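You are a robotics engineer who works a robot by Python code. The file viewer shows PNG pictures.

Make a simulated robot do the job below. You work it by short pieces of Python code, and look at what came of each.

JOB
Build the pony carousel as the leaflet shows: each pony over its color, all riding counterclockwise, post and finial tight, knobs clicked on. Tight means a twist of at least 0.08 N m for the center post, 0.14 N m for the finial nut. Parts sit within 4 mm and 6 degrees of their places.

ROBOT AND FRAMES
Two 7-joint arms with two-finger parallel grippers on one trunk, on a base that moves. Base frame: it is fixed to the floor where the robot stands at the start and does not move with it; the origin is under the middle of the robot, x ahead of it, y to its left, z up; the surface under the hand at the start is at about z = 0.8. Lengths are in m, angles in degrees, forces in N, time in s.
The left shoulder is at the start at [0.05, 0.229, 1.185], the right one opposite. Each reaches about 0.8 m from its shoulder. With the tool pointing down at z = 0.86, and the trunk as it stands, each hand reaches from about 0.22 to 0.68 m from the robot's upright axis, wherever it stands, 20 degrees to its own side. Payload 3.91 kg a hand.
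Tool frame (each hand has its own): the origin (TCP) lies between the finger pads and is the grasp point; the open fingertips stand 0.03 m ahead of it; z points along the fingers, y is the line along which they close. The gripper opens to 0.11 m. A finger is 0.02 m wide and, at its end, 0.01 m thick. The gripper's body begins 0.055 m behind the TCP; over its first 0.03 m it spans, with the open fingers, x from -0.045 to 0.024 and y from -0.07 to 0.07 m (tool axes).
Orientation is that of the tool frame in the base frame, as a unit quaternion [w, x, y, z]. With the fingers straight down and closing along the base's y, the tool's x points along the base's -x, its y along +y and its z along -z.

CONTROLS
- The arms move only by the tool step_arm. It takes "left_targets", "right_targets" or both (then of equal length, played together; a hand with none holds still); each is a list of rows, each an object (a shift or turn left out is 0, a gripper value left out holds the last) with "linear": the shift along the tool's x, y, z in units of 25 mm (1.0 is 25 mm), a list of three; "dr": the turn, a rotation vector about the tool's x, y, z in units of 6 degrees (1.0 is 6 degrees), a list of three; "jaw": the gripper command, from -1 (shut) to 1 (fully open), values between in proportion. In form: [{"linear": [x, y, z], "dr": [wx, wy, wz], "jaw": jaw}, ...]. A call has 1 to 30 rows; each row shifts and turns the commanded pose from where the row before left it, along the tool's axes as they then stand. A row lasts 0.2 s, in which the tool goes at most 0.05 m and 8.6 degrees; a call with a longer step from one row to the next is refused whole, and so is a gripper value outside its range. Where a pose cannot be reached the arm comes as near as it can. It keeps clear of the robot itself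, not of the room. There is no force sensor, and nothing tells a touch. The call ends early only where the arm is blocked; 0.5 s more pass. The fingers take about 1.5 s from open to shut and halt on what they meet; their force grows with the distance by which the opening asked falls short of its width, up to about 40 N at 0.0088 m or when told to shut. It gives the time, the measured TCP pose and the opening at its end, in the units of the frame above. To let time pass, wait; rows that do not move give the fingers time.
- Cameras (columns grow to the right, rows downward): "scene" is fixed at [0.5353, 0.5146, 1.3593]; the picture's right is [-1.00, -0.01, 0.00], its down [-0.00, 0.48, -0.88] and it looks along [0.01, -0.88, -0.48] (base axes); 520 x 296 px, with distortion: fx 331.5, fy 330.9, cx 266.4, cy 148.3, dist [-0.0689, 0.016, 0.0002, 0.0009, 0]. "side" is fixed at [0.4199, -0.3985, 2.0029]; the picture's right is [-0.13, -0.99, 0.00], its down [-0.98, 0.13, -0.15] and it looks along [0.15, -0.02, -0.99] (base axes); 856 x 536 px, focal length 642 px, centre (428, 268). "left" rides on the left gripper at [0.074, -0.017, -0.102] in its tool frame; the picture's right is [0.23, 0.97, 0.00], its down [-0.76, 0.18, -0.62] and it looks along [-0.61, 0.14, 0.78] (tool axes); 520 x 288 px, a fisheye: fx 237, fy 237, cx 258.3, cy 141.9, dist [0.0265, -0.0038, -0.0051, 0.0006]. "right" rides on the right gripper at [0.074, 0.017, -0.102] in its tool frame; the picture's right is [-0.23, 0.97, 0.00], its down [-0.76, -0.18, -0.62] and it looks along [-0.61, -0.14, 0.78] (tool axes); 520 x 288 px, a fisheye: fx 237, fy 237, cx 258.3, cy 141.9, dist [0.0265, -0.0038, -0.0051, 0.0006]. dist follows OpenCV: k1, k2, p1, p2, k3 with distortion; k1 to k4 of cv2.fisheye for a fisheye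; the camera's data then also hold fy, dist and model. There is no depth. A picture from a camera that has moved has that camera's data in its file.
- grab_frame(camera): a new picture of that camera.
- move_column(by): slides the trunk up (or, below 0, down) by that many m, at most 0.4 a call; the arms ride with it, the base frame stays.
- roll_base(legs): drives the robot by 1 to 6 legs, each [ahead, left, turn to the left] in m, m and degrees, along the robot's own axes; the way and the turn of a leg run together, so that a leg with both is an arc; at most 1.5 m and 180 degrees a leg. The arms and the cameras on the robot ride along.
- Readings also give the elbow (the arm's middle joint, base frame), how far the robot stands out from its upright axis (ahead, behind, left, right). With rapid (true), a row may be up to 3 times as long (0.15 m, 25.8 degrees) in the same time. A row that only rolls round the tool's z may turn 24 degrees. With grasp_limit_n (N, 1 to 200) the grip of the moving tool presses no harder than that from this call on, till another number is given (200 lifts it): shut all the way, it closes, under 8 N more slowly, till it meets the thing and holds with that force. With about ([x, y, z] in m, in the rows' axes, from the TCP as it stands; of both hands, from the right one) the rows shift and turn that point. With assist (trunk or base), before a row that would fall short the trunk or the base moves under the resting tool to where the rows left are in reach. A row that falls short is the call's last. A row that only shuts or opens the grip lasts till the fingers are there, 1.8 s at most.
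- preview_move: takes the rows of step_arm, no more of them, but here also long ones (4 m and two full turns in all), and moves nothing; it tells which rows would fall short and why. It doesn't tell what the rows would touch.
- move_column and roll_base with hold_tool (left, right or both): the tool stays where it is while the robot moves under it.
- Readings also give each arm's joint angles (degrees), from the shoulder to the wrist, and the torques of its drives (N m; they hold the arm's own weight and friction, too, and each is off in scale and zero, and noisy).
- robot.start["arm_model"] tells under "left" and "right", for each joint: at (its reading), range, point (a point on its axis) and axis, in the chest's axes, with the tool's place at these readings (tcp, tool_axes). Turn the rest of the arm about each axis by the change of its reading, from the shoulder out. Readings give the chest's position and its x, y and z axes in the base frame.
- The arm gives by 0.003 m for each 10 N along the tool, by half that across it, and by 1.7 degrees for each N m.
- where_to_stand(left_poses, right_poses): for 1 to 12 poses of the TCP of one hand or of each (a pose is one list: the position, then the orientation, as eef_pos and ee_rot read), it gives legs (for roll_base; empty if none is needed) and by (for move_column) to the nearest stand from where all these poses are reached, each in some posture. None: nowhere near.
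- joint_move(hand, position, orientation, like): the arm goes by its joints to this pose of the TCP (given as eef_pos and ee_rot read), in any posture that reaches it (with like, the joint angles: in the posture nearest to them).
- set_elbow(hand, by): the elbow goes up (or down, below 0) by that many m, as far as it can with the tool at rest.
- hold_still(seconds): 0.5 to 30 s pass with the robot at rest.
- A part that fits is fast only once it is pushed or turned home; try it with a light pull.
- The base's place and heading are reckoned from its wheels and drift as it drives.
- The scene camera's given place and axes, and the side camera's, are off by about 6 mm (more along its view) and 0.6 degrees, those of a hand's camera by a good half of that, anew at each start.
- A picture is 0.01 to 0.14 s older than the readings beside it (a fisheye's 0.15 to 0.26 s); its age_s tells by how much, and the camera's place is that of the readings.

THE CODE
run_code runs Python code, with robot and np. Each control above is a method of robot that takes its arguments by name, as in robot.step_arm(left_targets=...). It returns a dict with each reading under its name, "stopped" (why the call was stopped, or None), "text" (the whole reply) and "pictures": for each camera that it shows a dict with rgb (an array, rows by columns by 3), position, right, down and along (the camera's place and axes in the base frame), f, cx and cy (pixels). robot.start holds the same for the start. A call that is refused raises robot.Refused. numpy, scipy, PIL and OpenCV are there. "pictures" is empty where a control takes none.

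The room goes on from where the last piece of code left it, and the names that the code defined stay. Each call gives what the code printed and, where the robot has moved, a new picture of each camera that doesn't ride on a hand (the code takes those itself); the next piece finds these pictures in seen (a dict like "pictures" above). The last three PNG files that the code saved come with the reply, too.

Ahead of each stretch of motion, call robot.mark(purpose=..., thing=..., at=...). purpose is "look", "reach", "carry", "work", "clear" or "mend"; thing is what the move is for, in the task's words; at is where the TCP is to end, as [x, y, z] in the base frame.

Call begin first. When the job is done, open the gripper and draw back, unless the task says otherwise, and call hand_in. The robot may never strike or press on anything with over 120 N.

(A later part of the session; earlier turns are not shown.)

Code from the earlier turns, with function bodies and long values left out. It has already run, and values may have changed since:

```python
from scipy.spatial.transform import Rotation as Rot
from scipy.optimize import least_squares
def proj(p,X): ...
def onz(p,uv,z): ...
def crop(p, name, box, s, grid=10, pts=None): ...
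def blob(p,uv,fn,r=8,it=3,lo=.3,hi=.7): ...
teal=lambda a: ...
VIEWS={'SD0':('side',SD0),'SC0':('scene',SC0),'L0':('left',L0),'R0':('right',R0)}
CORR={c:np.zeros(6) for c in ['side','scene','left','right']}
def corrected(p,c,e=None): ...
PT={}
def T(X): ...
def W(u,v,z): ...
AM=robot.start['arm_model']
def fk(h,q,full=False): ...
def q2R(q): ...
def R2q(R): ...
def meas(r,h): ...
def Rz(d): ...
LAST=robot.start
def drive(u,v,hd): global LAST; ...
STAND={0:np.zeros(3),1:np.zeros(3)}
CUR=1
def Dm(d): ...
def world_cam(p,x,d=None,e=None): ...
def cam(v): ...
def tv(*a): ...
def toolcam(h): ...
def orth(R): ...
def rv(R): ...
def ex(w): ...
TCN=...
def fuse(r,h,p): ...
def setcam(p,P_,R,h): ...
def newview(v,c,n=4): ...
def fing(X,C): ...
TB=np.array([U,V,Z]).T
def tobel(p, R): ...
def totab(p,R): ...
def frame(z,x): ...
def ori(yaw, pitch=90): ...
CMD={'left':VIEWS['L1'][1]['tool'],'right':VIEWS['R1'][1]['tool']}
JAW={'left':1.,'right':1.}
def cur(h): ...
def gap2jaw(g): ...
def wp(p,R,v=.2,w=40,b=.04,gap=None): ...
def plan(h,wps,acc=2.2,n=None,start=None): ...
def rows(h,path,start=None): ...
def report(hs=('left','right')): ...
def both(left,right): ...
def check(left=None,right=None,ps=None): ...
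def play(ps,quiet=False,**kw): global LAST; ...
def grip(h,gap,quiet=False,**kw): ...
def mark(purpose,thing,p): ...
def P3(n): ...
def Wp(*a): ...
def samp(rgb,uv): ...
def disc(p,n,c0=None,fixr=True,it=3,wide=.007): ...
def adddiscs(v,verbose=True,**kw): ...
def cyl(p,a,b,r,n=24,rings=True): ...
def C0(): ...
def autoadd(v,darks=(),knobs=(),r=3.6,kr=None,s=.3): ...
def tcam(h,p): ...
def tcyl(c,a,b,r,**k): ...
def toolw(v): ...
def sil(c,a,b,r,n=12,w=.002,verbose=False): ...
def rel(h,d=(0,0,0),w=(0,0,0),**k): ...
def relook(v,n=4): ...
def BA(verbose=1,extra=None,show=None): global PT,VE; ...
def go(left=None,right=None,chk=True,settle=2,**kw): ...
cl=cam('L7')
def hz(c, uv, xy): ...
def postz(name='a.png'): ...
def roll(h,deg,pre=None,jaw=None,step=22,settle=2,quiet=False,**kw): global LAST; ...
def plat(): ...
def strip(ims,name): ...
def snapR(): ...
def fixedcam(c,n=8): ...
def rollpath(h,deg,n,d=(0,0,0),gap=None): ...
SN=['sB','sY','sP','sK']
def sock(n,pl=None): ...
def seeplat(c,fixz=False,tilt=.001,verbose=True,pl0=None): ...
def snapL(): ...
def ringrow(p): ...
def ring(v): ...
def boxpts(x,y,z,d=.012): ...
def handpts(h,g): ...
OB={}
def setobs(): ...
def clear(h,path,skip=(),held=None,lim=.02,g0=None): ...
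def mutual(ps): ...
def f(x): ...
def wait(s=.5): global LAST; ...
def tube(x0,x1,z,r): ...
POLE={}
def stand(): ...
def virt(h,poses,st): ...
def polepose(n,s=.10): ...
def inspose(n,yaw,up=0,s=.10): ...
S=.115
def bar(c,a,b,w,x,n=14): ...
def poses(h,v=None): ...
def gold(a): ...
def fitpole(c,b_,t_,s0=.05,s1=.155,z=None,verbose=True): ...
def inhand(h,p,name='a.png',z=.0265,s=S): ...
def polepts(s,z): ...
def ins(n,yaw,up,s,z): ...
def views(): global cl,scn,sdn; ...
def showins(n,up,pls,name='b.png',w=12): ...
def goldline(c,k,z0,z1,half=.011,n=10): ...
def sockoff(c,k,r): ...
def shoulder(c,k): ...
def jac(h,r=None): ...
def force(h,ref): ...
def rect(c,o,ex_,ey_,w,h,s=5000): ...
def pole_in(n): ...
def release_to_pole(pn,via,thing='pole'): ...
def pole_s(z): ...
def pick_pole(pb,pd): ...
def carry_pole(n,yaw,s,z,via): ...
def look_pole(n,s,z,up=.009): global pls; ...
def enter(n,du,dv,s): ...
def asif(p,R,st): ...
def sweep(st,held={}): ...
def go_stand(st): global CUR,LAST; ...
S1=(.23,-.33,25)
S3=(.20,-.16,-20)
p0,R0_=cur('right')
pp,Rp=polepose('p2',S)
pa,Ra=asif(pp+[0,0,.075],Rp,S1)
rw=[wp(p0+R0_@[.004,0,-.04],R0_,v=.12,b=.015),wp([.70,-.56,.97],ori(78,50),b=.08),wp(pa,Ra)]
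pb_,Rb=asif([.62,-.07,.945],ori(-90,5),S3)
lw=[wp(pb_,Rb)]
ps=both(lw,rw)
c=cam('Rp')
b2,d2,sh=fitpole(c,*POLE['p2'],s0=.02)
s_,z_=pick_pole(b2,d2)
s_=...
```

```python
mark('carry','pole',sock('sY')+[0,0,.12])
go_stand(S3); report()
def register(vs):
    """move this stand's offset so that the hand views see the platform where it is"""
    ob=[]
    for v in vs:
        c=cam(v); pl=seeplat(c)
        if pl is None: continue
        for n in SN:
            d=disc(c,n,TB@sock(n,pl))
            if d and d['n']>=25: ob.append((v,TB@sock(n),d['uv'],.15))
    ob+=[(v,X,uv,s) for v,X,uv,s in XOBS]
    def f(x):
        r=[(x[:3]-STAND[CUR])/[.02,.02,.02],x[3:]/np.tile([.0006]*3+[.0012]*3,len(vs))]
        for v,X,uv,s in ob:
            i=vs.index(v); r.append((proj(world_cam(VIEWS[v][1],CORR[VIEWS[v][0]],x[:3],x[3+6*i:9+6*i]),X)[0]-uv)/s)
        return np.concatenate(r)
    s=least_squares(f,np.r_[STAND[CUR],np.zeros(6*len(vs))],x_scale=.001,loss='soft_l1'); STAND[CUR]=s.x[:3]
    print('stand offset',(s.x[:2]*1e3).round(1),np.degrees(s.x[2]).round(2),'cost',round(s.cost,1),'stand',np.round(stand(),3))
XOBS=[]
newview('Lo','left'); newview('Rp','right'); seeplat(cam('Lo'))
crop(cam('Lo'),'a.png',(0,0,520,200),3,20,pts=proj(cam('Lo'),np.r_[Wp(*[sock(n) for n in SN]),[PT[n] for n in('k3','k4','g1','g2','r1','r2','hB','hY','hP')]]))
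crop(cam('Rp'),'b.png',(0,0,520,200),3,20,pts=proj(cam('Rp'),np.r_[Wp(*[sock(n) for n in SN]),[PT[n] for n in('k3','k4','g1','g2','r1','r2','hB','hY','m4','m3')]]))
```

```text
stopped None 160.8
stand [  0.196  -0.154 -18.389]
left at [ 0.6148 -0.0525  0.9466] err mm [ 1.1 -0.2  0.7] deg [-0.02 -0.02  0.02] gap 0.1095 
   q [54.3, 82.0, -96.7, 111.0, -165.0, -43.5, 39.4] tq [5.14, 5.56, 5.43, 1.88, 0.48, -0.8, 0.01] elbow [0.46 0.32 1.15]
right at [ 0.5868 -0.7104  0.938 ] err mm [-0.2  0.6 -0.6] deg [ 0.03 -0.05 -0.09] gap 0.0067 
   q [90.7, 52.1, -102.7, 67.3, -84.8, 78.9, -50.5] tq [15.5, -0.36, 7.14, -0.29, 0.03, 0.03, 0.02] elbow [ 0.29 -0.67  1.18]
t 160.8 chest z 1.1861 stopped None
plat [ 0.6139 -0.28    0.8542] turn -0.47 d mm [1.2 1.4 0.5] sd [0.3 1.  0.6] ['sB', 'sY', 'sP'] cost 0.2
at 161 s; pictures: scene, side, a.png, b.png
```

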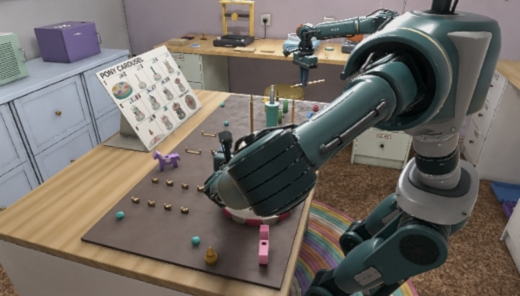

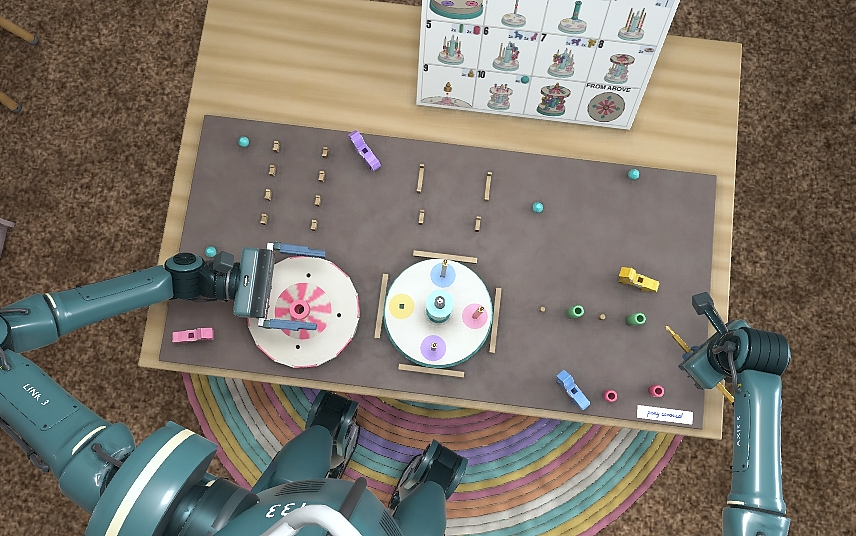

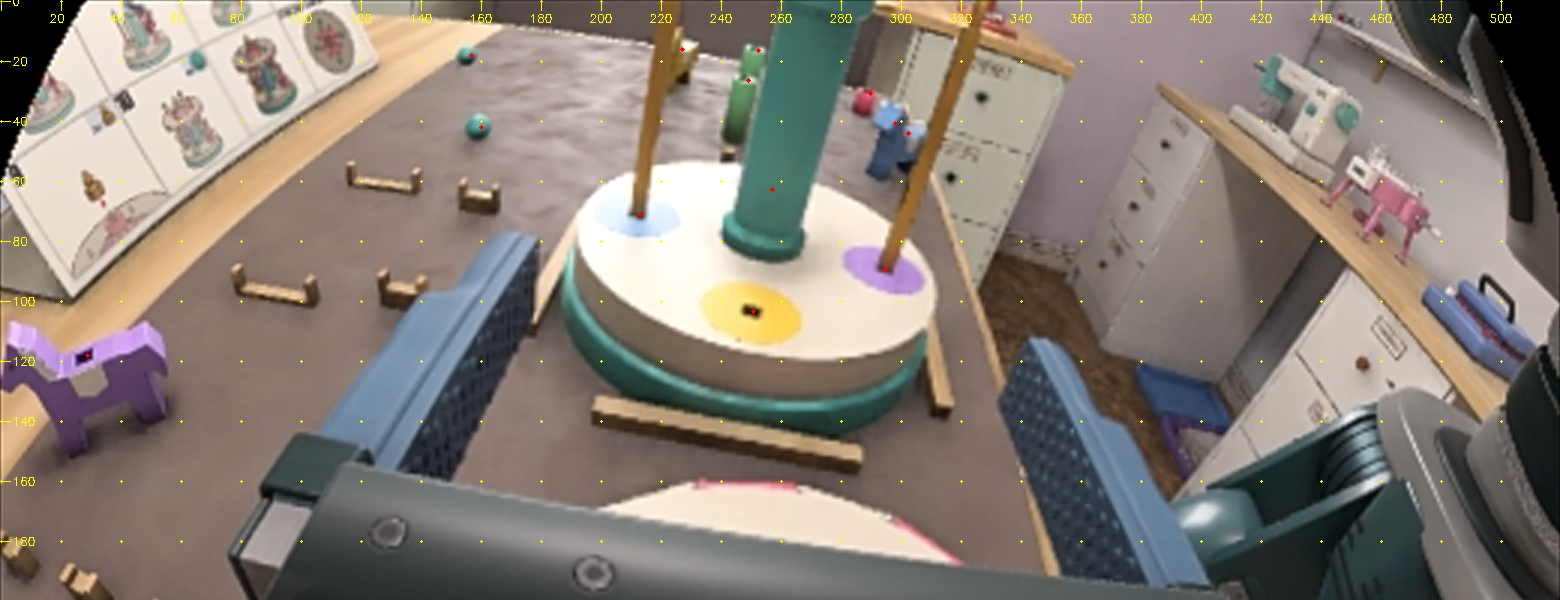

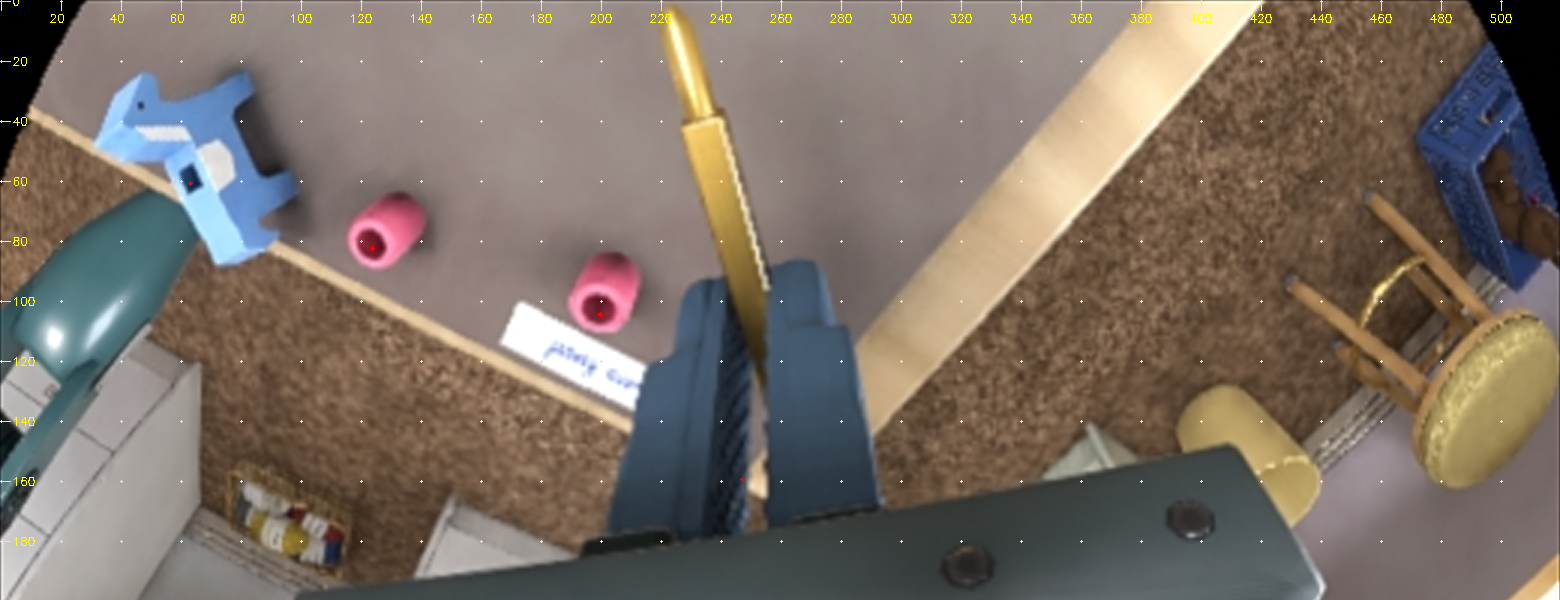

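```python
XOBS=[('Lo',PT[n],blob(cam('Lo'),uv,teal,7),.4) for n,uv in(('k3',(159.3,42)),('k4',(155.4,18)))]+[('Lo',PT['hP'],(27.7,118.5),.5)]+[('Rp',PT[n],uv,.6) for n,uv in(('hB',(63.2,59.2)),('r1',(123.2,81)),('r2',(199.3,102.8)))]
register(['Lo','Rp']); XOBS=[]
s_=.1155
pi_,Ri=ins('sY',0,.010,s_,z_); p0,R0_=cur('right'); print(pi_)
rw=[wp([.57,-.55,1.07],ori(35,45),b=.08),wp([.565,-.33,1.16],ori(12,3),b=.05),wp(pi_+[-.004,0,.175],Ri,b=.025),wp(pi_+[-.004,0,.03],Ri,v=.12,b=.02),wp(pi_,Ri,v=.06)]
ps=both(None,rw); clear('right',ps['right'],held=polepts(s_,z_)); mutual(ps); check(ps=ps)
```

```text
plat [ 0.6139 -0.28    0.8542] turn -0.47 d mm [1.2 1.4 0.5] sd [0.3 1.  0.6] ['sB', 'sY', 'sP'] cost 0.2
no discs
stand offset [-1.5 -1.3] -0.33 cost 1.8 stand [  0.196  -0.154 -18.574]
[ 0.5862581  -0.21518942  0.9792    ]
right clearances: {'held-post': (4, 14), 'body-polesP': (11, 25), 'held-base': (10, 25)}
hands apart 67 at row 25
26 rows: right hand would fall short: row 13, 14, 15, 16, 17 (row 13: joint 4 at its end (1 is at the shoulder); short by 0.037 m and 7.0 degrees; another posture of the arm reaches the last pose; with assist the robot looks for a place from which the rows are in reach)
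at 161 s; pictures: scene, side
```

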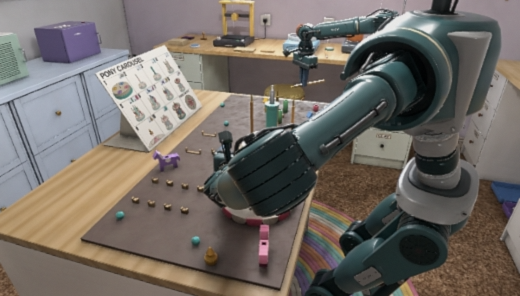

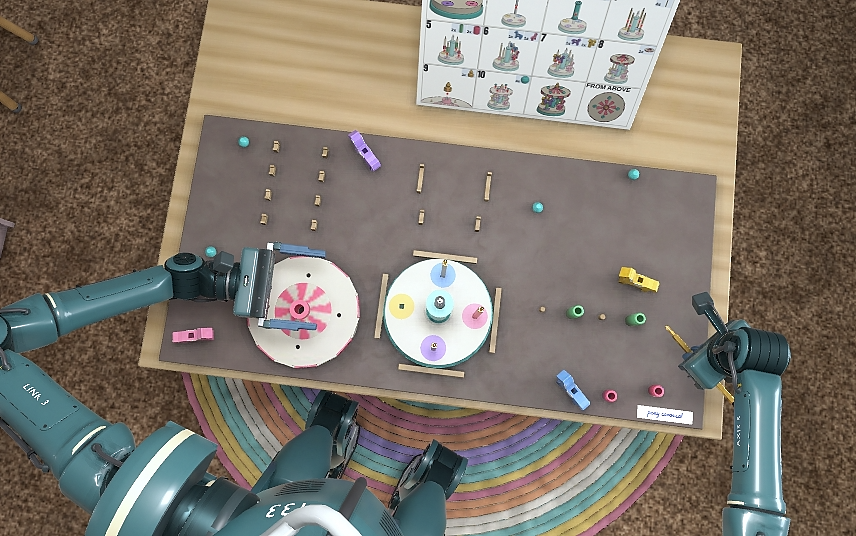

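```python
for rw in ([wp([.63,-.53,1.10],ori(30,55),b=.08),wp([.64,-.30,1.20],ori(10,30),b=.05),wp(pi_+[.004,.004,.18],ori(0,6),b=.03),wp(pi_+[-.003,0,.10],Ri,v=.14,b=.02),wp(pi_+[-.003,0,.03],Ri,v=.12,b=.02),wp(pi_,Ri,v=.06)],):
    ps=both(None,rw); clear('right',ps['right'],held=polepts(s_,z_),lim=.03); mutual(ps); check(ps=ps)
```

```text
right clearances: {'held-post': (17, 15), 'body-polesP': (11, 25), 'held-base': (10, 25)}
hands apart 67 at row 25
26 rows: right hand would fall short: row 25 (row 25: joint 2, 5 at its end (1 is at the shoulder); short by 0.013 m and 1.0 degrees; another posture of the arm reaches the last pose; with assist the robot looks for a place from which the rows are in reach)
at 161 s; pictures: scene, side
```

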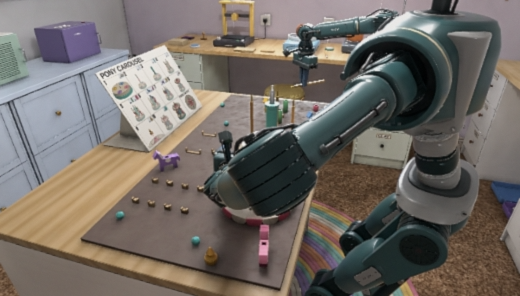

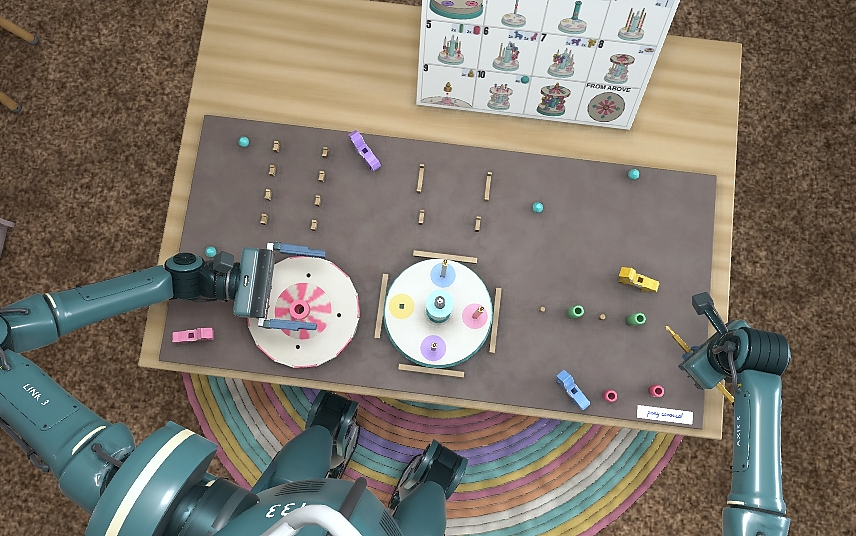

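```python
def chestpose(p,R,st=None):
    u,v,a=st or stand(); Q=Rz(-a); return Q@(np.array(p)-[u,v,LAST['chest position'][2]]),Q@R
def iks(h,p,R,st=None,step=10):
    """all postures (by elbow swivel and wrist branch): joints, elbow in table coords, margin to the limits"""
    P_,Rc=chestpose(p,R,st); sg=1 if h=='left' else -1; Sh=np.array([.05,sg*.229,0]); Wr=P_-Rc[:,2]*.19; D=Wr-Sh; L=np.linalg.norm(D); l1,l2=np.hypot(.31,.02),np.hypot(.30,.02)
    if L>l1+l2: return []
    n=D/L; a=(l1*l1-l2*l2+L*L)/(2*L); rr=np.sqrt(max(l1*l1-a*a,0)); e1=np.array([0,0,-1.]); e1=e1-n*(e1@n); e1/=np.linalg.norm(e1); e2=sg*np.cross(n,e1); lim=np.array(AM[h]['range']); out=[]
    q4=np.degrees(np.pi-np.arccos((l1*l1+l2*l2-L*L)/(2*l1*l2))-np.arctan2(.02,.31)-np.arctan2(.02,.30))+2*np.degrees(np.arctan2(.02,.31)+np.arctan2(.02,.30))
    _,R0z,pt,ax=fk(h,[0]*7,True); ax=np.round(ax)
    def w0(q): return pt[3]+ex(ax[3]*np.radians(q))@(pt[5]-pt[3])-Sh
    qs=np.linspace(8,175,400); ls=np.array([np.linalg.norm(w0(q)) for q in qs]); q4=np.interp(-L,-ls,qs); wv=w0(q4); bend=np.array([-1.,0,0])
    F0=frame(wv,np.array([0,1.,0]))
    for sw in range(-60,181,step):
        e=np.cos(np.radians(sw))*e1+np.sin(np.radians(sw))*e2
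        eb=np.array([0,0,-.31])-wv*(np.array([0,0,-.31])@wv)/(wv@wv); Ru=frame(n,e)@frame(wv,eb).T
        y,x,z=Rot.from_matrix(Ru).as_euler('YXZ',degrees=True); q123=[y*ax[0][1],x*ax[1][0],z*ax[2][2]]
        if abs(q123[2])>150: q123=[((y+360)%360-180)*ax[0][1],(180-x if x>0 else -180-x)*ax[1][0],((z+360)%360-180)*ax[2][2]] if abs(x)>33 else q123
        Rw=(Ru@ex(ax[3]*np.radians(q4))).T@Rc@orth(R0z).T; a5,a6,a7=Rot.from_matrix(Rw).as_euler('ZYZ',degrees=True)
        for b5,b6,b7 in((a5,a6,a7),((a5+360)%360-180,-a6,(a7+360)%360-180)):
            q=np.r_[q123,q4,b5*ax[4][2],b6*ax[5][1],b7*ax[6][2]]; m=np.minimum(q-lim[:,0],lim[:,1]-q).min()
            u,v,aa=st or stand(); out.append((sw,q,Rz(aa)@(Sh+Ru@[.02,0,-.31])+[u,v,LAST['chest position'][2]],m))
    return out
def showik(h,p,R,st=None,step=20,mm=0):
    for sw,q,e,m in iks(h,p,R,st,step):
        if m>mm: print(sw,q.round(0).astype(int).tolist(),'elbow',e.round(2),'margin',round(m))
print('now',LAST['right_joint angles']); showik('right',*cur('right'),step=30)
print('insert'); showik('right',pi_+[0,0,-.035],Ri,step=10)
print('above'); showik('right',pi_+[0,0,.18],Ri)
```

```text
now [90.7, 52.1, -102.7, 67.3, -84.8, 78.9, -50.5]
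-60 [68, -10, 63, 67, -61, -101, 65] elbow [ 0.46 -0.44  1.08] margin 13
-60 [68, -10, 63, 67, 119, 101, -115] elbow [ 0.46 -0.44  1.08] margin 13
-30 [56, 0, 37, 67, -33, -113, 77] elbow [ 0.42 -0.48  1.03] margin 2
-30 [56, 0, 37, 67, 147, 113, -103] elbow [ 0.42 -0.48  1.03] margin 2
30 [49, 31, -13, 67, 33, -113, 113] elbow [ 0.32 -0.6   1.03] margin 2
30 [49, 31, -13, 67, -147, 113, -67] elbow [ 0.32 -0.6   1.03] margin 2
60 [59, 46, -44, 67, 61, -101, 125] elbow [ 0.29 -0.65  1.08] margin 14
60 [59, 46, -44, 67, -119, 101, -55] elbow [ 0.29 -0.65  1.08] margin 14
90 [81, 52, -87, 67, 87, -85, 130] elbow [ 0.29 -0.67  1.16] margin 30
90 [81, 52, -87, 67, -93, 85, -50] elbow [ 0.29 -0.67  1.16] margin 30
120 [105, 47, -130, 67, 112, -68, 127] elbow [ 0.31 -0.66  1.23] margin 17
120 [105, 47, -130, 67, -68, 68, -53] elbow [ 0.31 -0.66  1.23] margin 17
150 [-63, 146, 17, 67, 143, -55, 115] elbow [ 0.35 -0.62  1.29] margin 1
150 [-63, 146, 17, 67, -37, 55, -65] elbow [ 0.35 -0.62  1.29] margin 1
insert
-40 [-26, -19, -35, 112, -62, -10, -148] elbow [ 0.1  -0.25  0.92] margin 4
-40 [-26, -19, -35, 112, 118, 10, 32] elbow [ 0.1  -0.25  0.92] margin 4
-30 [-21, -12, -40, 112, -71, -17, -133] elbow [ 0.11 -0.28  0.9 ] margin 11
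-30 [-21, -12, -40, 112, 109, 17, 47] elbow [ 0.11 -0.28  0.9 ] margin 11
-20 [-15, -6, -45, 112, -72, -25, -126] elbow [ 0.12 -0.32  0.89] margin 17
-20 [-15, -6, -45, 112, 108, 25, 54] elbow [ 0.12 -0.32  0.89] margin 17
-10 [-9, -1, -50, 112, -71, -33, -121] elbow [ 0.14 -0.36  0.88] margin 22
-10 [-9, -1, -50, 112, 109, 33, 59] elbow [ 0.14 -0.36  0.88] margin 22
0 [-3, 4, -56, 112, -70, -41, -116] elbow [ 0.16 -0.39  0.88] margin 27
0 [-3, 4, -56, 112, 110, 41, 64] elbow [ 0.16 -0.39  0.88] margin 27
10 [4, 8, -63, 112, -67, -49, -112] elbow [ 0.19 -0.42  0.88] margin 31
10 [4, 8, -63, 112, 113, 49, 68] elbow [ 0.19 -0.42  0.88] margin 31
20 [12, 12, -70, 112, -65, -57, -108] elbow [ 0.22 -0.45  0.89] margin 32
20 [12, 12, -70, 112, 115, 57, 72] elbow [ 0.22 -0.45  0.89] margin 32
30 [20, 14, -77, 112, -61, -64, -103] elbow [ 0.25 -0.47  0.9 ] margin 32
30 [20, 14, -77, 112, 119, 64, 77] elbow [ 0.25 -0.47  0.9 ] margin 32
40 [28, 15, -85, 112, -58, -72, -99] elbow [ 0.29 -0.49  0.92] margin 32
40 [28, 15, -85, 112, 122, 72, 81] elbow [ 0.29 -0.49  0.92] margin 32
50 [37, 15, -93, 112, -53, -79, -94] elbow [ 0.32 -0.5   0.94] margin 32
50 [37, 15, -93, 112, 127, 79, 86] elbow [ 0.32 -0.5   0.94] margin 32
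60 [45, 14, -101, 112, -49, -85, -88] elbow [ 0.35 -0.51  0.97] margin 30
60 [45, 14, -101, 112, 131, 85, 92] elbow [ 0.35 -0.51  0.97] margin 30
70 [53, 12, -109, 112, -44, -91, -83] elbow [ 0.38 -0.51  1.  ] margin 24
70 [53, 12, -109, 112, 136, 91, 97] elbow [ 0.38 -0.51  1.  ] margin 24
80 [61, 9, -116, 112, -38, -97, -76] elbow [ 0.41 -0.5   1.03] margin 18
80 [61, 9, -116, 112, 142, 97, 104] elbow [ 0.41 -0.5   1.03] margin 18
90 [68, 5, -123, 112, -31, -102, -69] elbow [ 0.44 -0.49  1.06] margin 13
90 [68, 5, -123, 112, 149, 102, 111] elbow [ 0.44 -0.49  1.06] margin 13
100 [75, 0, -129, 112, -24, -105, -61] elbow [ 0.45 -0.47  1.09] margin 10
100 [75, 0, -129, 112, 156, 105, 119] elbow [ 0.45 -0.47  1.09] margin 8
110 [81, -5, -134, 112, -16, -108, -53] elbow [ 0.47 -0.44  1.12] margin 7
110 [81, -5, -134, 112, 164, 108, 127] elbow [ 0.47 -0.44  1.12] margin 0
120 [86, -11, -139, 112, -8, -110, -44] elbow [ 0.48 -0.41  1.15] margin 5
130 [92, -17, -144, 112, 1, -111, -36] elbow [ 0.48 -0.38  1.18] margin 3
above
0 [12, -17, -54, 132, -42, -69, -162] elbow [ 0.27 -0.31  0.9 ] margin 6
0 [12, -17, -54, 132, 138, 69, 18] elbow [ 0.27 -0.31  0.9 ] margin 6
20 [27, -7, -60, 132, -38, -81, -147] elbow [ 0.33 -0.38  0.92] margin 12
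20 [27, -7, -60, 132, 142, 81, 33] elbow [ 0.33 -0.38  0.92] margin 12
40 [43, 1, -68, 132, -32, -91, -132] elbow [ 0.38 -0.44  0.97] margin 12
40 [43, 1, -68, 132, 148, 91, 48] elbow [ 0.38 -0.44  0.97] margin 12
60 [61, 6, -78, 132, -22, -100, -115] elbow [ 0.42 -0.49  1.04] margin 12
60 [61, 6, -78, 132, 158, 100, 65] elbow [ 0.42 -0.49  1.04] margin 6
80 [79, 8, -89, 132, -11, -105, -97] elbow [ 0.45 -0.51  1.12] margin 10
100 [97, 7, -100, 132, 2, -106, -78] elbow [ 0.46 -0.5   1.22] margin 9
120 [114, 2, -110, 132, 15, -104, -59] elbow [ 0.44 -0.47  1.31] margin 11
140 [130, -5, -119, 132, 26, -97, -42] elbow [ 0.41 -0.42  1.38] margin 12
140 [130, -5, -119, 132, -154, 97, 138] elbow [ 0.41 -0.42  1.38] margin 10
160 [146, -15, -125, 132, 34, -88, -26] elbow [ 0.37 -0.35  1.42] margin 8
160 [146, -15, -125, 132, -146, 88, 154] elbow [ 0.37 -0.35  1.42] margin 8
at 161 s; pictures: none, as the robot has not moved
```

```python
tail=[wp(pi_+[.006,.004,.185],ori(0,0),b=.03),wp(pi_+[-.003,0,.10],Ri,v=.14,b=.02),wp(pi_+[-.003,0,.03],Ri,v=.12,b=.02),wp(pi_,Ri,v=.06)]
cands=[[wp([.66,-.55,1.10],ori(45,pt),b=.08),wp([.69,-.34,1.19],ori(12,pt2),b=.06)] for pt,pt2 in((10,0),(0,-8),(20,5),(5,-3))]
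for cd in cands:
    rw=cd+tail; ps=both(None,rw); clear('right',ps['right'],held=polepts(s_,z_),lim=.03)
    check(ps={'right':ps['right']+[(pi_+[0,0,-.02],Ri,-1),(pi_+[0,0,-.04],Ri,-1),(pi_+[-.04,0,-.035],Ri,-1)]})
```

```text
right clearances: {'body-polesP': (11, 29), 'held-base': (10, 29)}
33 rows: every row is in reach
right clearances: {'body-polesP': (11, 30), 'held-base': (10, 30)}
34 rows: every row is in reach
right clearances: {'body-polesP': (11, 28), 'held-base': (10, 28)}
32 rows: every row is in reach
right clearances: {'body-polesP': (11, 30), 'held-base': (10, 30)}
34 rows: every row is in reach
at 161 s; pictures: scene, side
```

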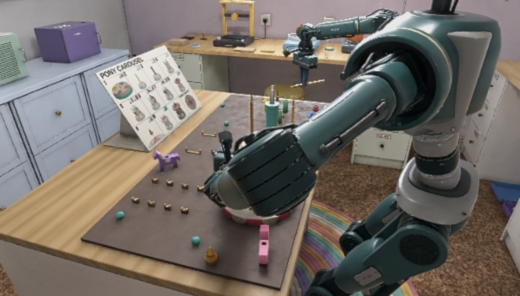

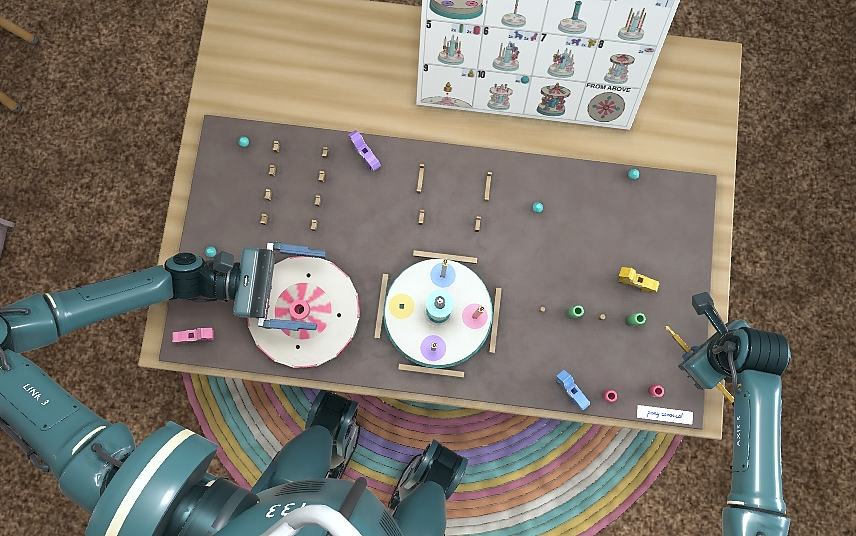

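```python
mark('carry','pole',pi_)
go(right=cands[0]+[tail[0],wp(pi_+[-.003,0,.09],Ri,v=.14)],settle=1)
o=poses('right'); sdn=fixedcam('side',4)
p,R=cur('right'); H=handpts('right',.007)['body']@R.T+p
crop(sdn,'a.png',(350,270,500,420),7,10,pts=np.r_[proj(sdn,Wp(*[p+R@[.024,y,-.055] for y in np.linspace(-.07,.07,8)])),proj(sdn,Wp(sock('sP')+[0,0,.155],sock('sP')+[0,0,p[2]+.024-.854]))])
rw=[wp(pi_+[-.003,0,.03],Ri,v=.1,b=.02),wp(pi_,Ri,v=.06)]
check(right=rw+[wp(pi_+[0,0,-.04],Ri)])
```

```text
25 rows: every row is in reach
right at [ 0.582  -0.2166  1.068 ] err mm [-1.3 -1.4 -1.2] deg [-0.01  0.08 -0.23] gap 0.0067 
   q [102.7, -4.1, -123.5, 127.8, 2.8, -109.5, -52.6] tq [11.54, 1.52, 6.08, 0.23, -0.45, -0.69, 0.01] elbow [ 0.47 -0.44  1.24]
t 166.3 chest z 1.187 stopped None
right {'read': [-1.3, -1.4, -1.2], 'fk': [-0.5, -1.8, 0.0]} [ 0.5833 -0.2152  1.0692]
10 rows: every row is in reach
at 166 s; pictures: scene, side, a.png
```

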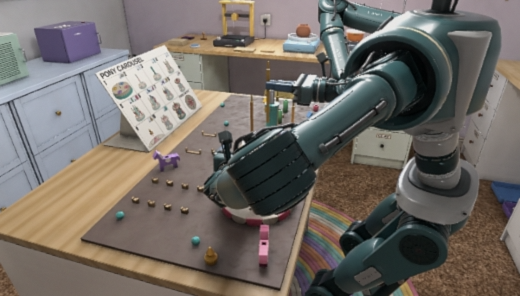

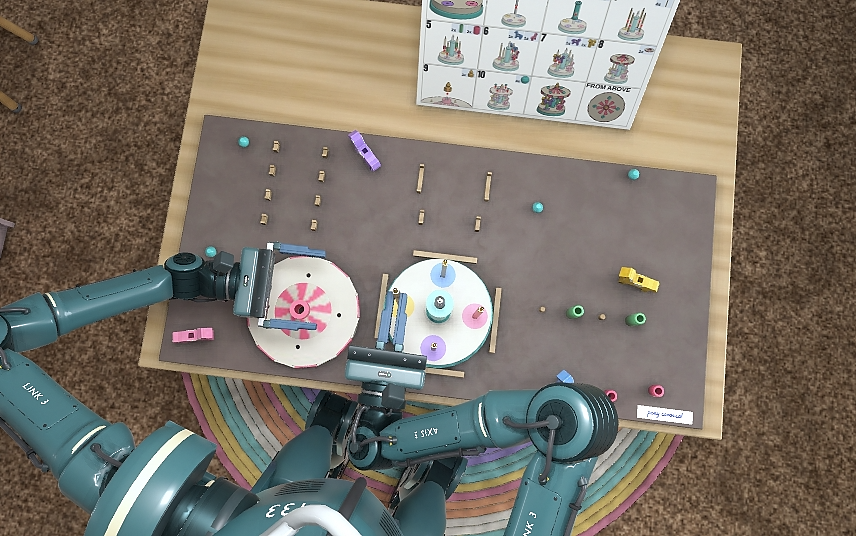

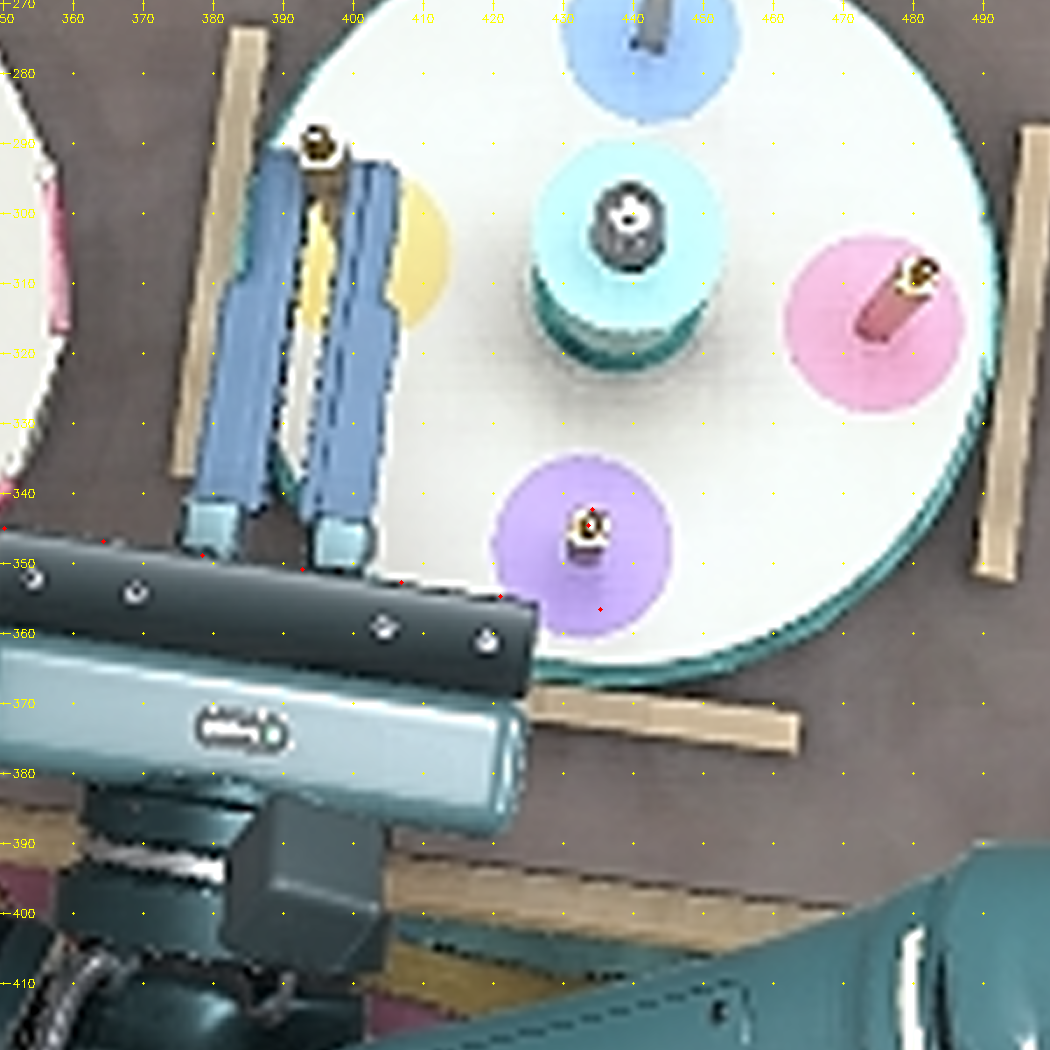

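```python
go(right=rw)
def views2():
    global cl,sdn
    newview('Lo','left',5); cl=cam('Lo'); sdn=fixedcam('side',10); return [seeplat(cl),None,seeplat(sdn,True)]
poses('right'); pls=views2(); scn=sdn; pls[1]=pls[2]; showins('sY',.009,pls); print(pole_s(z_)[0])
sil(cl,sock('sY',pls[0])+[0,0,.013],sock('sY',pls[0])+[0,0,.09],.0037,10,verbose=True);
print('socket',((sockoff(cl,sock('sY',pls[0]),5)-sock('sY',pls[0]))*1e3).round(1))
u,v=proj(sdn,TB@(sock('sY',pls[2])+[0,0,.009+.16]))[0]; print(u,v)
```

```text
7 rows: every row is in reach
right at [ 0.5882 -0.214   0.9778] err mm [ 2.   1.2 -1.4] deg [0.05 0.25 0.02] gap 0.0067 
   q [86.3, -5.4, -132.2, 116.5, -11.3, -109.2, -52.9] tq [12.2, -0.5, 6.26, 1.42, -0.41, -0.67, 0.01] elbow [ 0.48 -0.44  1.16]
t 168.2 chest z 1.1889 stopped None
right {'read': [2.0, 1.2, -1.4], 'fk': [1.7, 0.1, -1.6]} [ 0.5863 -0.2152  0.9792]
plat [ 0.6128 -0.28    0.8538] turn -0.87 d mm [0.1 1.4 0.1] sd [0.3 1.  0.6] ['sB', 'sY', 'sP'] cost 0.1
plat [ 0.6129 -0.2811  0.8537] turn -0.77 d mm [ 0.2  0.3 -0. ] sd [1.1 1.1 0. ] ['sB', 'sY', 'sP', 'sK'] cost 0.2
0.11660000000000001
dir [-1.    0.07  0.  ] off [-0.4 -0.4 -0.5 -0.4 -0.5 -0.4 -0.4 -0.4 -0.4 -0.7] r [4.  3.9 4.3 4.2 4.4 4.1 4.1 4.2 4.  4.3] g [54. 59. 58. 41. 51. 44. 38. 39. 36. 36.]
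socket [-0.4 -0.1  0. ]
396.52382095434103 295.12972600569793
at 168 s; pictures: scene, side, b.png
```

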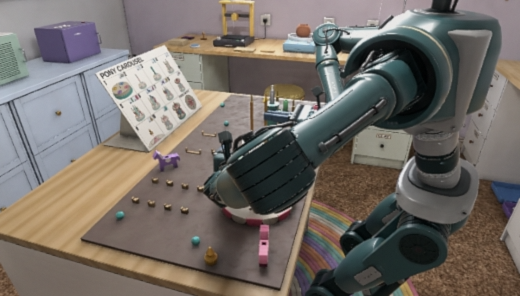

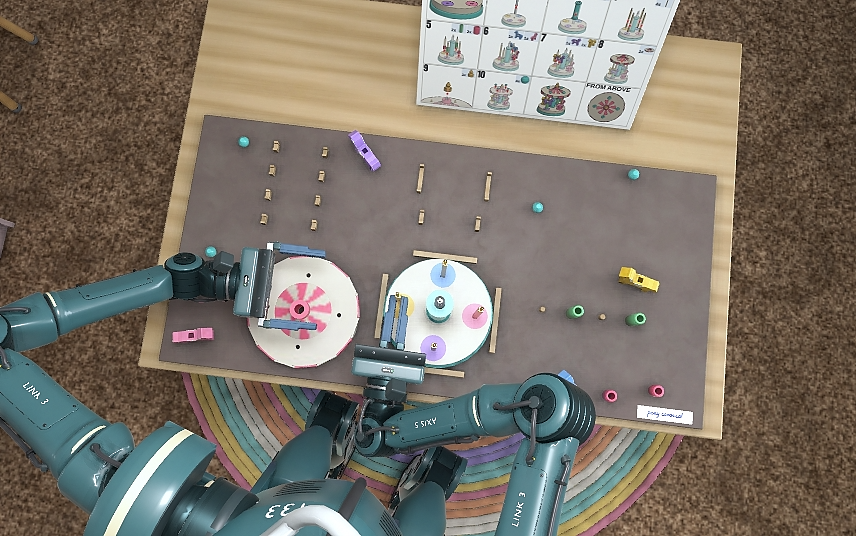

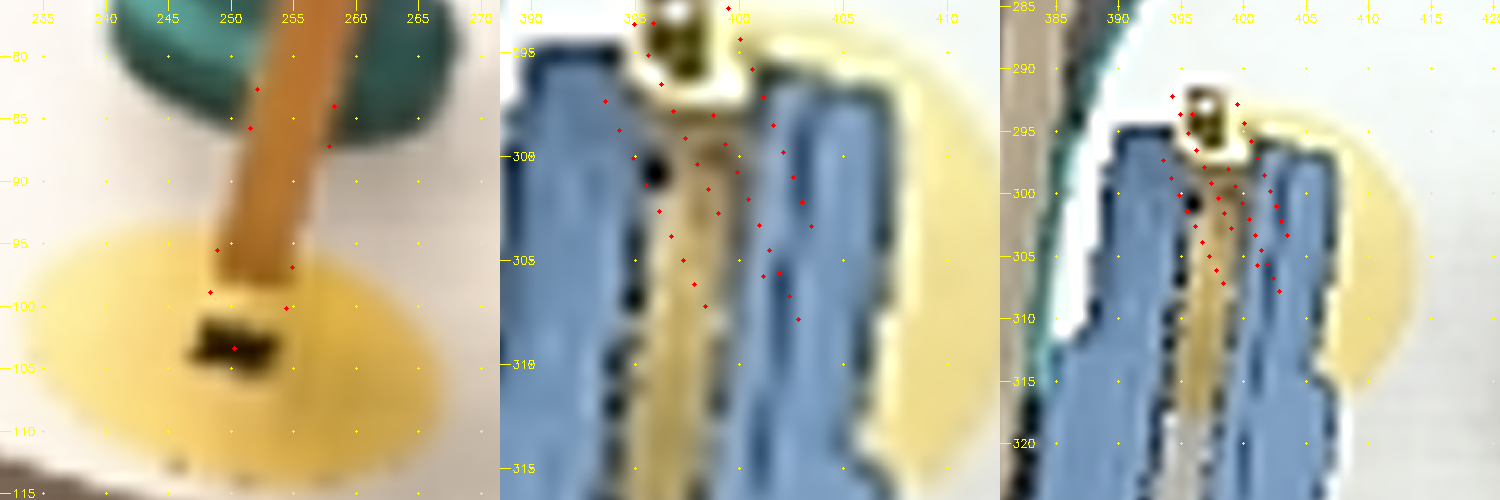

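```python
ok=enter('sY',0,.0008,.1155); pls=views2(); scn=sdn; pls[1]=pls[2]; showins('sY',0,pls); report(['right'])
```

```text
right {'read': [1.6, 0.3, -0.3], 'fk': [1.3, 1.3, -1.1]} [ 0.5863 -0.2144  0.9642]
F [ 0.  -0.7 -0. ]
right {'read': [0.6, 0.4, 3.0], 'fk': [1.6, -0.2, 1.9]} [ 0.5863 -0.2144  0.9417]
F [ 2.  -0.6  3.2] depth 0.025063092121353714 s now 0.11660000000000001
plat [ 0.6134 -0.2802  0.8542] turn -0.75 d mm [0.7 1.2 0.5] sd [0.3 1.  0.7] ['sB', 'sP'] cost 0.0
plat [ 0.6129 -0.2812  0.8537] turn -0.77 d mm [ 0.2  0.2 -0. ] sd [1.1 1.1 0. ] ['sB', 'sY', 'sP', 'sK'] cost 0.1
right at [ 0.5869 -0.214   0.9447] err mm [0.6 0.4 3. ] deg [ 0.09 -0.07 -0.15] gap 0.0067 
   q [69.5, 4.0, -124.2, 111.8, -29.7, -102.5, -67.1] tq [9.28, -0.62, 4.09, 1.26, 0.03, -0.29, -0.12] elbow [ 0.44 -0.48  1.06]
t 171.3 chest z 1.186 stopped None
at 171 s; pictures: scene, side, b.png
```

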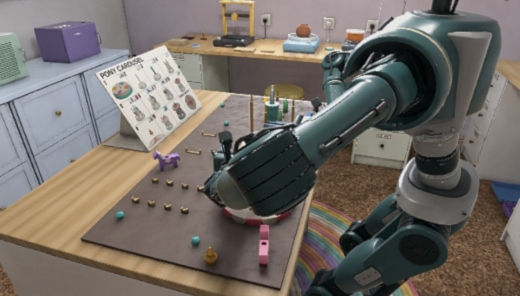

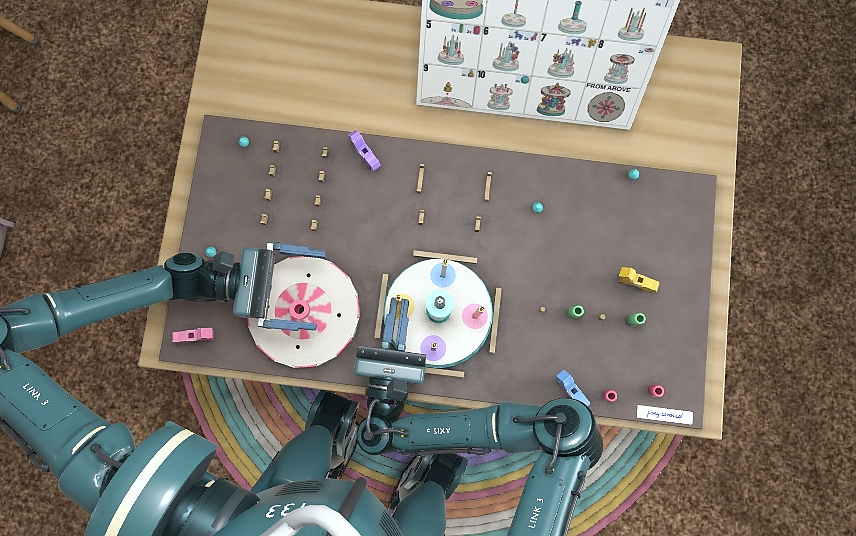

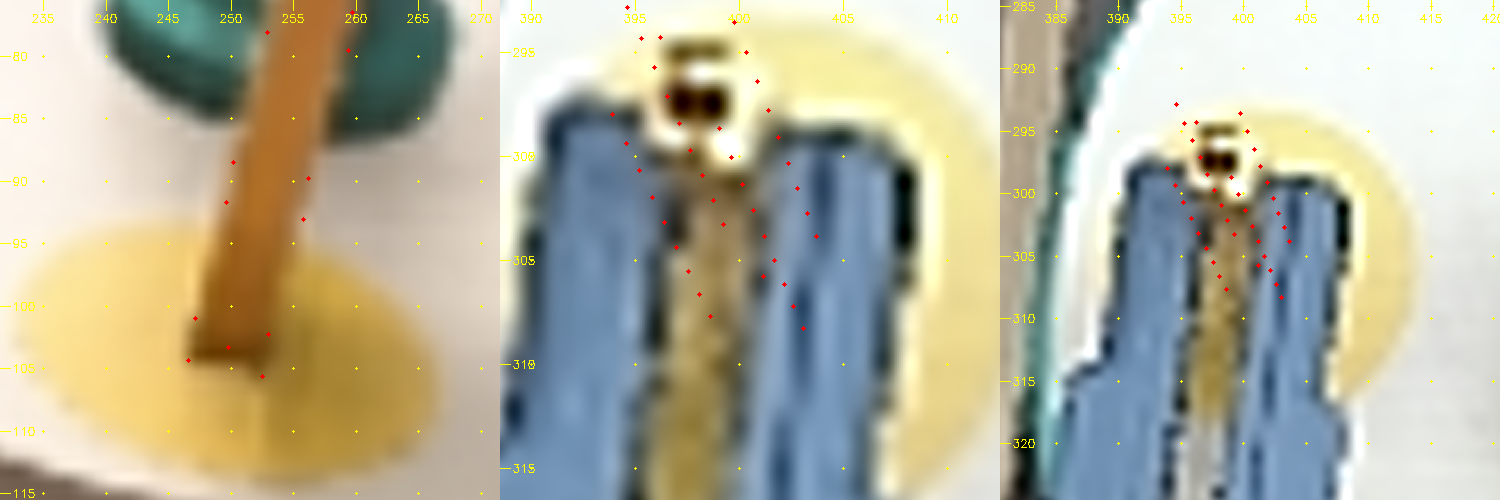

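```python
pole_in('sY')
def handpts(h,g):
    o={}; o['finger']=np.concatenate([boxpts((-.0105,.0105),(s*g/2,s*(g/2+t)),z,.005) for s in(1,-1) for t,z in((.010,(.005,.03)),(.015,(-.055,.005)))])
    o['body']=np.r_[boxpts((-.026,.024),(-.060,.060),(-.115,-.055),.007),boxpts((-.05,-.02),(-.025,.025),(-.115,-.06),.007)]
    cp,cR=TCN[h]; o['camera']=np.r_[boxpts((-.017,.017),(-.017,.017),(-.035,.004),.006)@cR.T+cp,boxpts((.03,.075),(cp[1]-.012,cp[1]+.012),(-.15,-.115),.008)]
    A=np.linspace(0,6.283,24,endpoint=False); o['wrist']=np.array([[.047*np.cos(a),.047*np.sin(a),z] for a in A for z in np.linspace(-.24,-.115,9)])
    return o
# ponies: heading from the top view
sd=cam('SD0'); PONY={}
for n,hd,tl in(('hB',(559.8,372.8),(586.3,406.3)),('hY',(620,272),(657.5,286.3)),('hK',(212.5,333),(172.3,336.8)),('hP',(351.5,132),(377,167.5))):
    c_=T(PT[n]); a=T(onz(sd,hd,c_[2]+.012)[0]); b=T(onz(sd,tl,c_[2]-.004)[0]); yaw=np.degrees(np.arctan2(*(a-b)[[1,0]])); PONY[n]=(c_,yaw); print(n,c_.round(4),round(yaw,1),np.linalg.norm((a-c_)[:2]).round(3),np.linalg.norm((b-c_)[:2]).round(3))
for k in[k for k in OB if k[:2] in PONY]: OB.pop(k)
def ponyobs(n,c_,yaw):
    d=Rz(yaw)@[1,0,0]
    for i,(s,zt) in enumerate(((.033,.02),(.02,.022),(.005,.002),(-.01,.002),(-.025,.004))): q=c_+d*s; OB[n+str(i)]=(q[0],q[1],.011,c_[2]-.045,c_[2]+zt)
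for n in PONY: ponyobs(n,*PONY[n])
for n in('g1','g2','r1','r2'): print(n,T(PT[n]).round(4))
PIT=48
def sp_pose(top,yaw,down,zt=.022): R=ori(yaw,PIT); return np.array(top)-[0,0,down]-R@[0,0,zt],R
def best(h,p,R,sgn=1):
    c=[x for x in iks(h,p,R) if x[1][5]*sgn>0 and 40<=x[0]<=110]
    if not c: return None
    x=max(c,key=lambda x:x[3]); return x[0],x[1].round().astype(int).tolist(),round(x[3])
for n,yaw in(('r1',15),('r2',0),('g1',10),('g2',-5),('g2',20)):
    p,R=sp_pose(T(PT[n]),yaw,.009); print(n,yaw,best('right',p,R)); save_=CMD['right']; CMD['right']=tobel(p,R); clear('right',[(p,R,gap2jaw(.034))],skip=[n]); CMD['right']=save_
for n,yaw,L in(('sK',70,.027),('sP',35,.057),('sB',110,.057),('sY',-20,.027)):
    for up in(.17,.003):
        p,R=sp_pose(sock(n)+[0,0,L+up],yaw,.009); print(n,yaw,best('right',p,R)); save_=CMD['right']; CMD['right']=tobel(p,R); clear('right',[(p,R,gap2jaw(.030))]); CMD['right']=save_
```

```text
hB [ 0.5032 -0.5345  0.8502] 46.5 0.04 0.036
hY [ 0.7135 -0.6363  0.8502] 78.6 0.041 0.034
hK [0.5168 0.1497 0.8502] -78.6 0.043 0.034
hP [ 0.894  -0.11    0.8502] 43.5 0.038 0.04
g1 [ 0.6427 -0.5266  0.8638]
g2 [ 0.6426 -0.6365  0.8638]
r1 [ 0.5023 -0.6049  0.8339]
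r2 [ 0.5212 -0.6876  0.8339]
r1 15 (40, [-11, 31, 14, 111, -122, 69, -36], 33)
right clearances: {'finger-mat': (5, 0), 'finger-hB4': (12, 0)}
r2 0 (60, [-8, 49, 4, 101, -120, 51, -16], 43)
right clearances: {'finger-mat': (5, 0)}
g1 10 (80, [46, 56, -66, 103, -132, 43, 24], 32)
right clearances: {'body-hB0': (17, 0)}
g2 -5 (90, [55, 62, -76, 95, -130, 37, 33], 34)
right clearances: {}
g2 20 (70, [35, 54, -41, 83, -99, 49, -30], 61)
right clearances: {}
sK 70 (70, [70, 42, -62, 105, -79, 71, -32], 39)
right clearances: {}
sK 70 (60, [43, 37, -54, 98, -96, 66, -46], 46)
right clearances: {'finger-base': (8, 0), 'finger-polesK': (10, 0), 'camera-polesK': (8, 0)}
sP 35 (40, [49, 19, -38, 136, -126, 104, 26], 8)
right clearances: {}
sP 35 (40, [22, 29, -48, 131, -147, 77, 11], 13)
right clearances: {'finger-polesP': (10, 0)}
sB 110 (110, [103, 10, -108, 56, -28, 84, -91], 31)
right clearances: {}
sB 110 (90, [78, 9, -93, 50, -53, 80, -96], 32)
right clearances: {'finger-sleeve': (16, 0), 'finger-polesB': (10, 0), 'body-polesK': (20, 0)}
sY -20 (110, [107, -1, -100, 111, -116, 91, 115], 22)
right clearances: {}
sY -20 (100, [83, -4, -114, 104, -141, 89, 120], 19)
right clearances: {'finger-base': (8, 0), 'finger-sleeve': (16, 0), 'finger-polesY': (10, 0), 'body-polesP': (19, 0), 'camera-polesY': (8, 0)}
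at 171 s; pictures: none, as the robot has not moved
```

```python
def pre(p,R,d=.04): return p-R[:,2]*d
pg,Rg=sp_pose(T(PT['g1']),20,.012); p0,R0_=cur('right')
rw=[wp(p0+[-.012,0,.10],R0_,v=.14,b=.03),wp([.64,-.30,1.11],ori(12,0),b=.05),wp([.66,-.46,1.06],ori(52,8),gap=.036,b=.06),wp(pre(pg,Rg,.045),Rg)]
JAW['right']=gap2jaw(.026); ps=both(None,rw); JAW['right']=-1; clear('right',ps['right'])
pq,Rq=sp_pose(sock('sP')+[0,0,.22],50,.012)
ok=check(ps={'right':ps['right'][::2]+[(pg,Rg,0),(pg+[0,0,.15],Rg,0),(pq,Rq,0),(pq-[0,0,.16],Rq,0)]})
if ok:
    mark('clear','pole',p0+[0,0,.1]); grip('right',.026,quiet=True); mark('reach','green spacer',pg); go(right=rw)
    newview('Rp','right'); c=cam('Rp'); seeplat(c); poses('right','Rp')
    crop(c,'a.png',(100,0,420,200),4.5,10,pts=cyl(c,T(PT['g1'])-[0,0,.056],T(PT['g1']),.0095,8))
```

```text
right clearances: {'finger-polesY': (7, 1), 'body-polesP': (10, 5), 'finger-post': (10, 5)}
14 rows: every row is in reach
20 rows: every row is in reach
right at [ 0.5997 -0.5407  0.9034] err mm [-0.9  1.3  1.8] deg [ 0.26 -0.17 -0.15] gap 0.0356 
   q [66.2, 65.7, -87.7, 107.3, -111.6, 32.5, 9.1] tq [10.67, 4.11, 7.99, 1.33, 0.02, -0.79, -0.03] elbow [ 0.21 -0.69  1.13]
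t 176.9 chest z 1.185 stopped None
plat [ 0.6129 -0.2798  0.8537] turn -0.75 d mm [ 0.2  1.6 -0. ] sd [0.2 0.4 0.4] ['sB', 'sP', 'sK'] cost 0.1
right {'read': [-0.9, 1.3, 1.8], 'fk': [-1.4, 0.8, -0.3], 'cam': [-0.0, -0.1, -0.5]} [ 0.6006 -0.5419  0.9016]
at 177 s; pictures: scene, side, a.png
```

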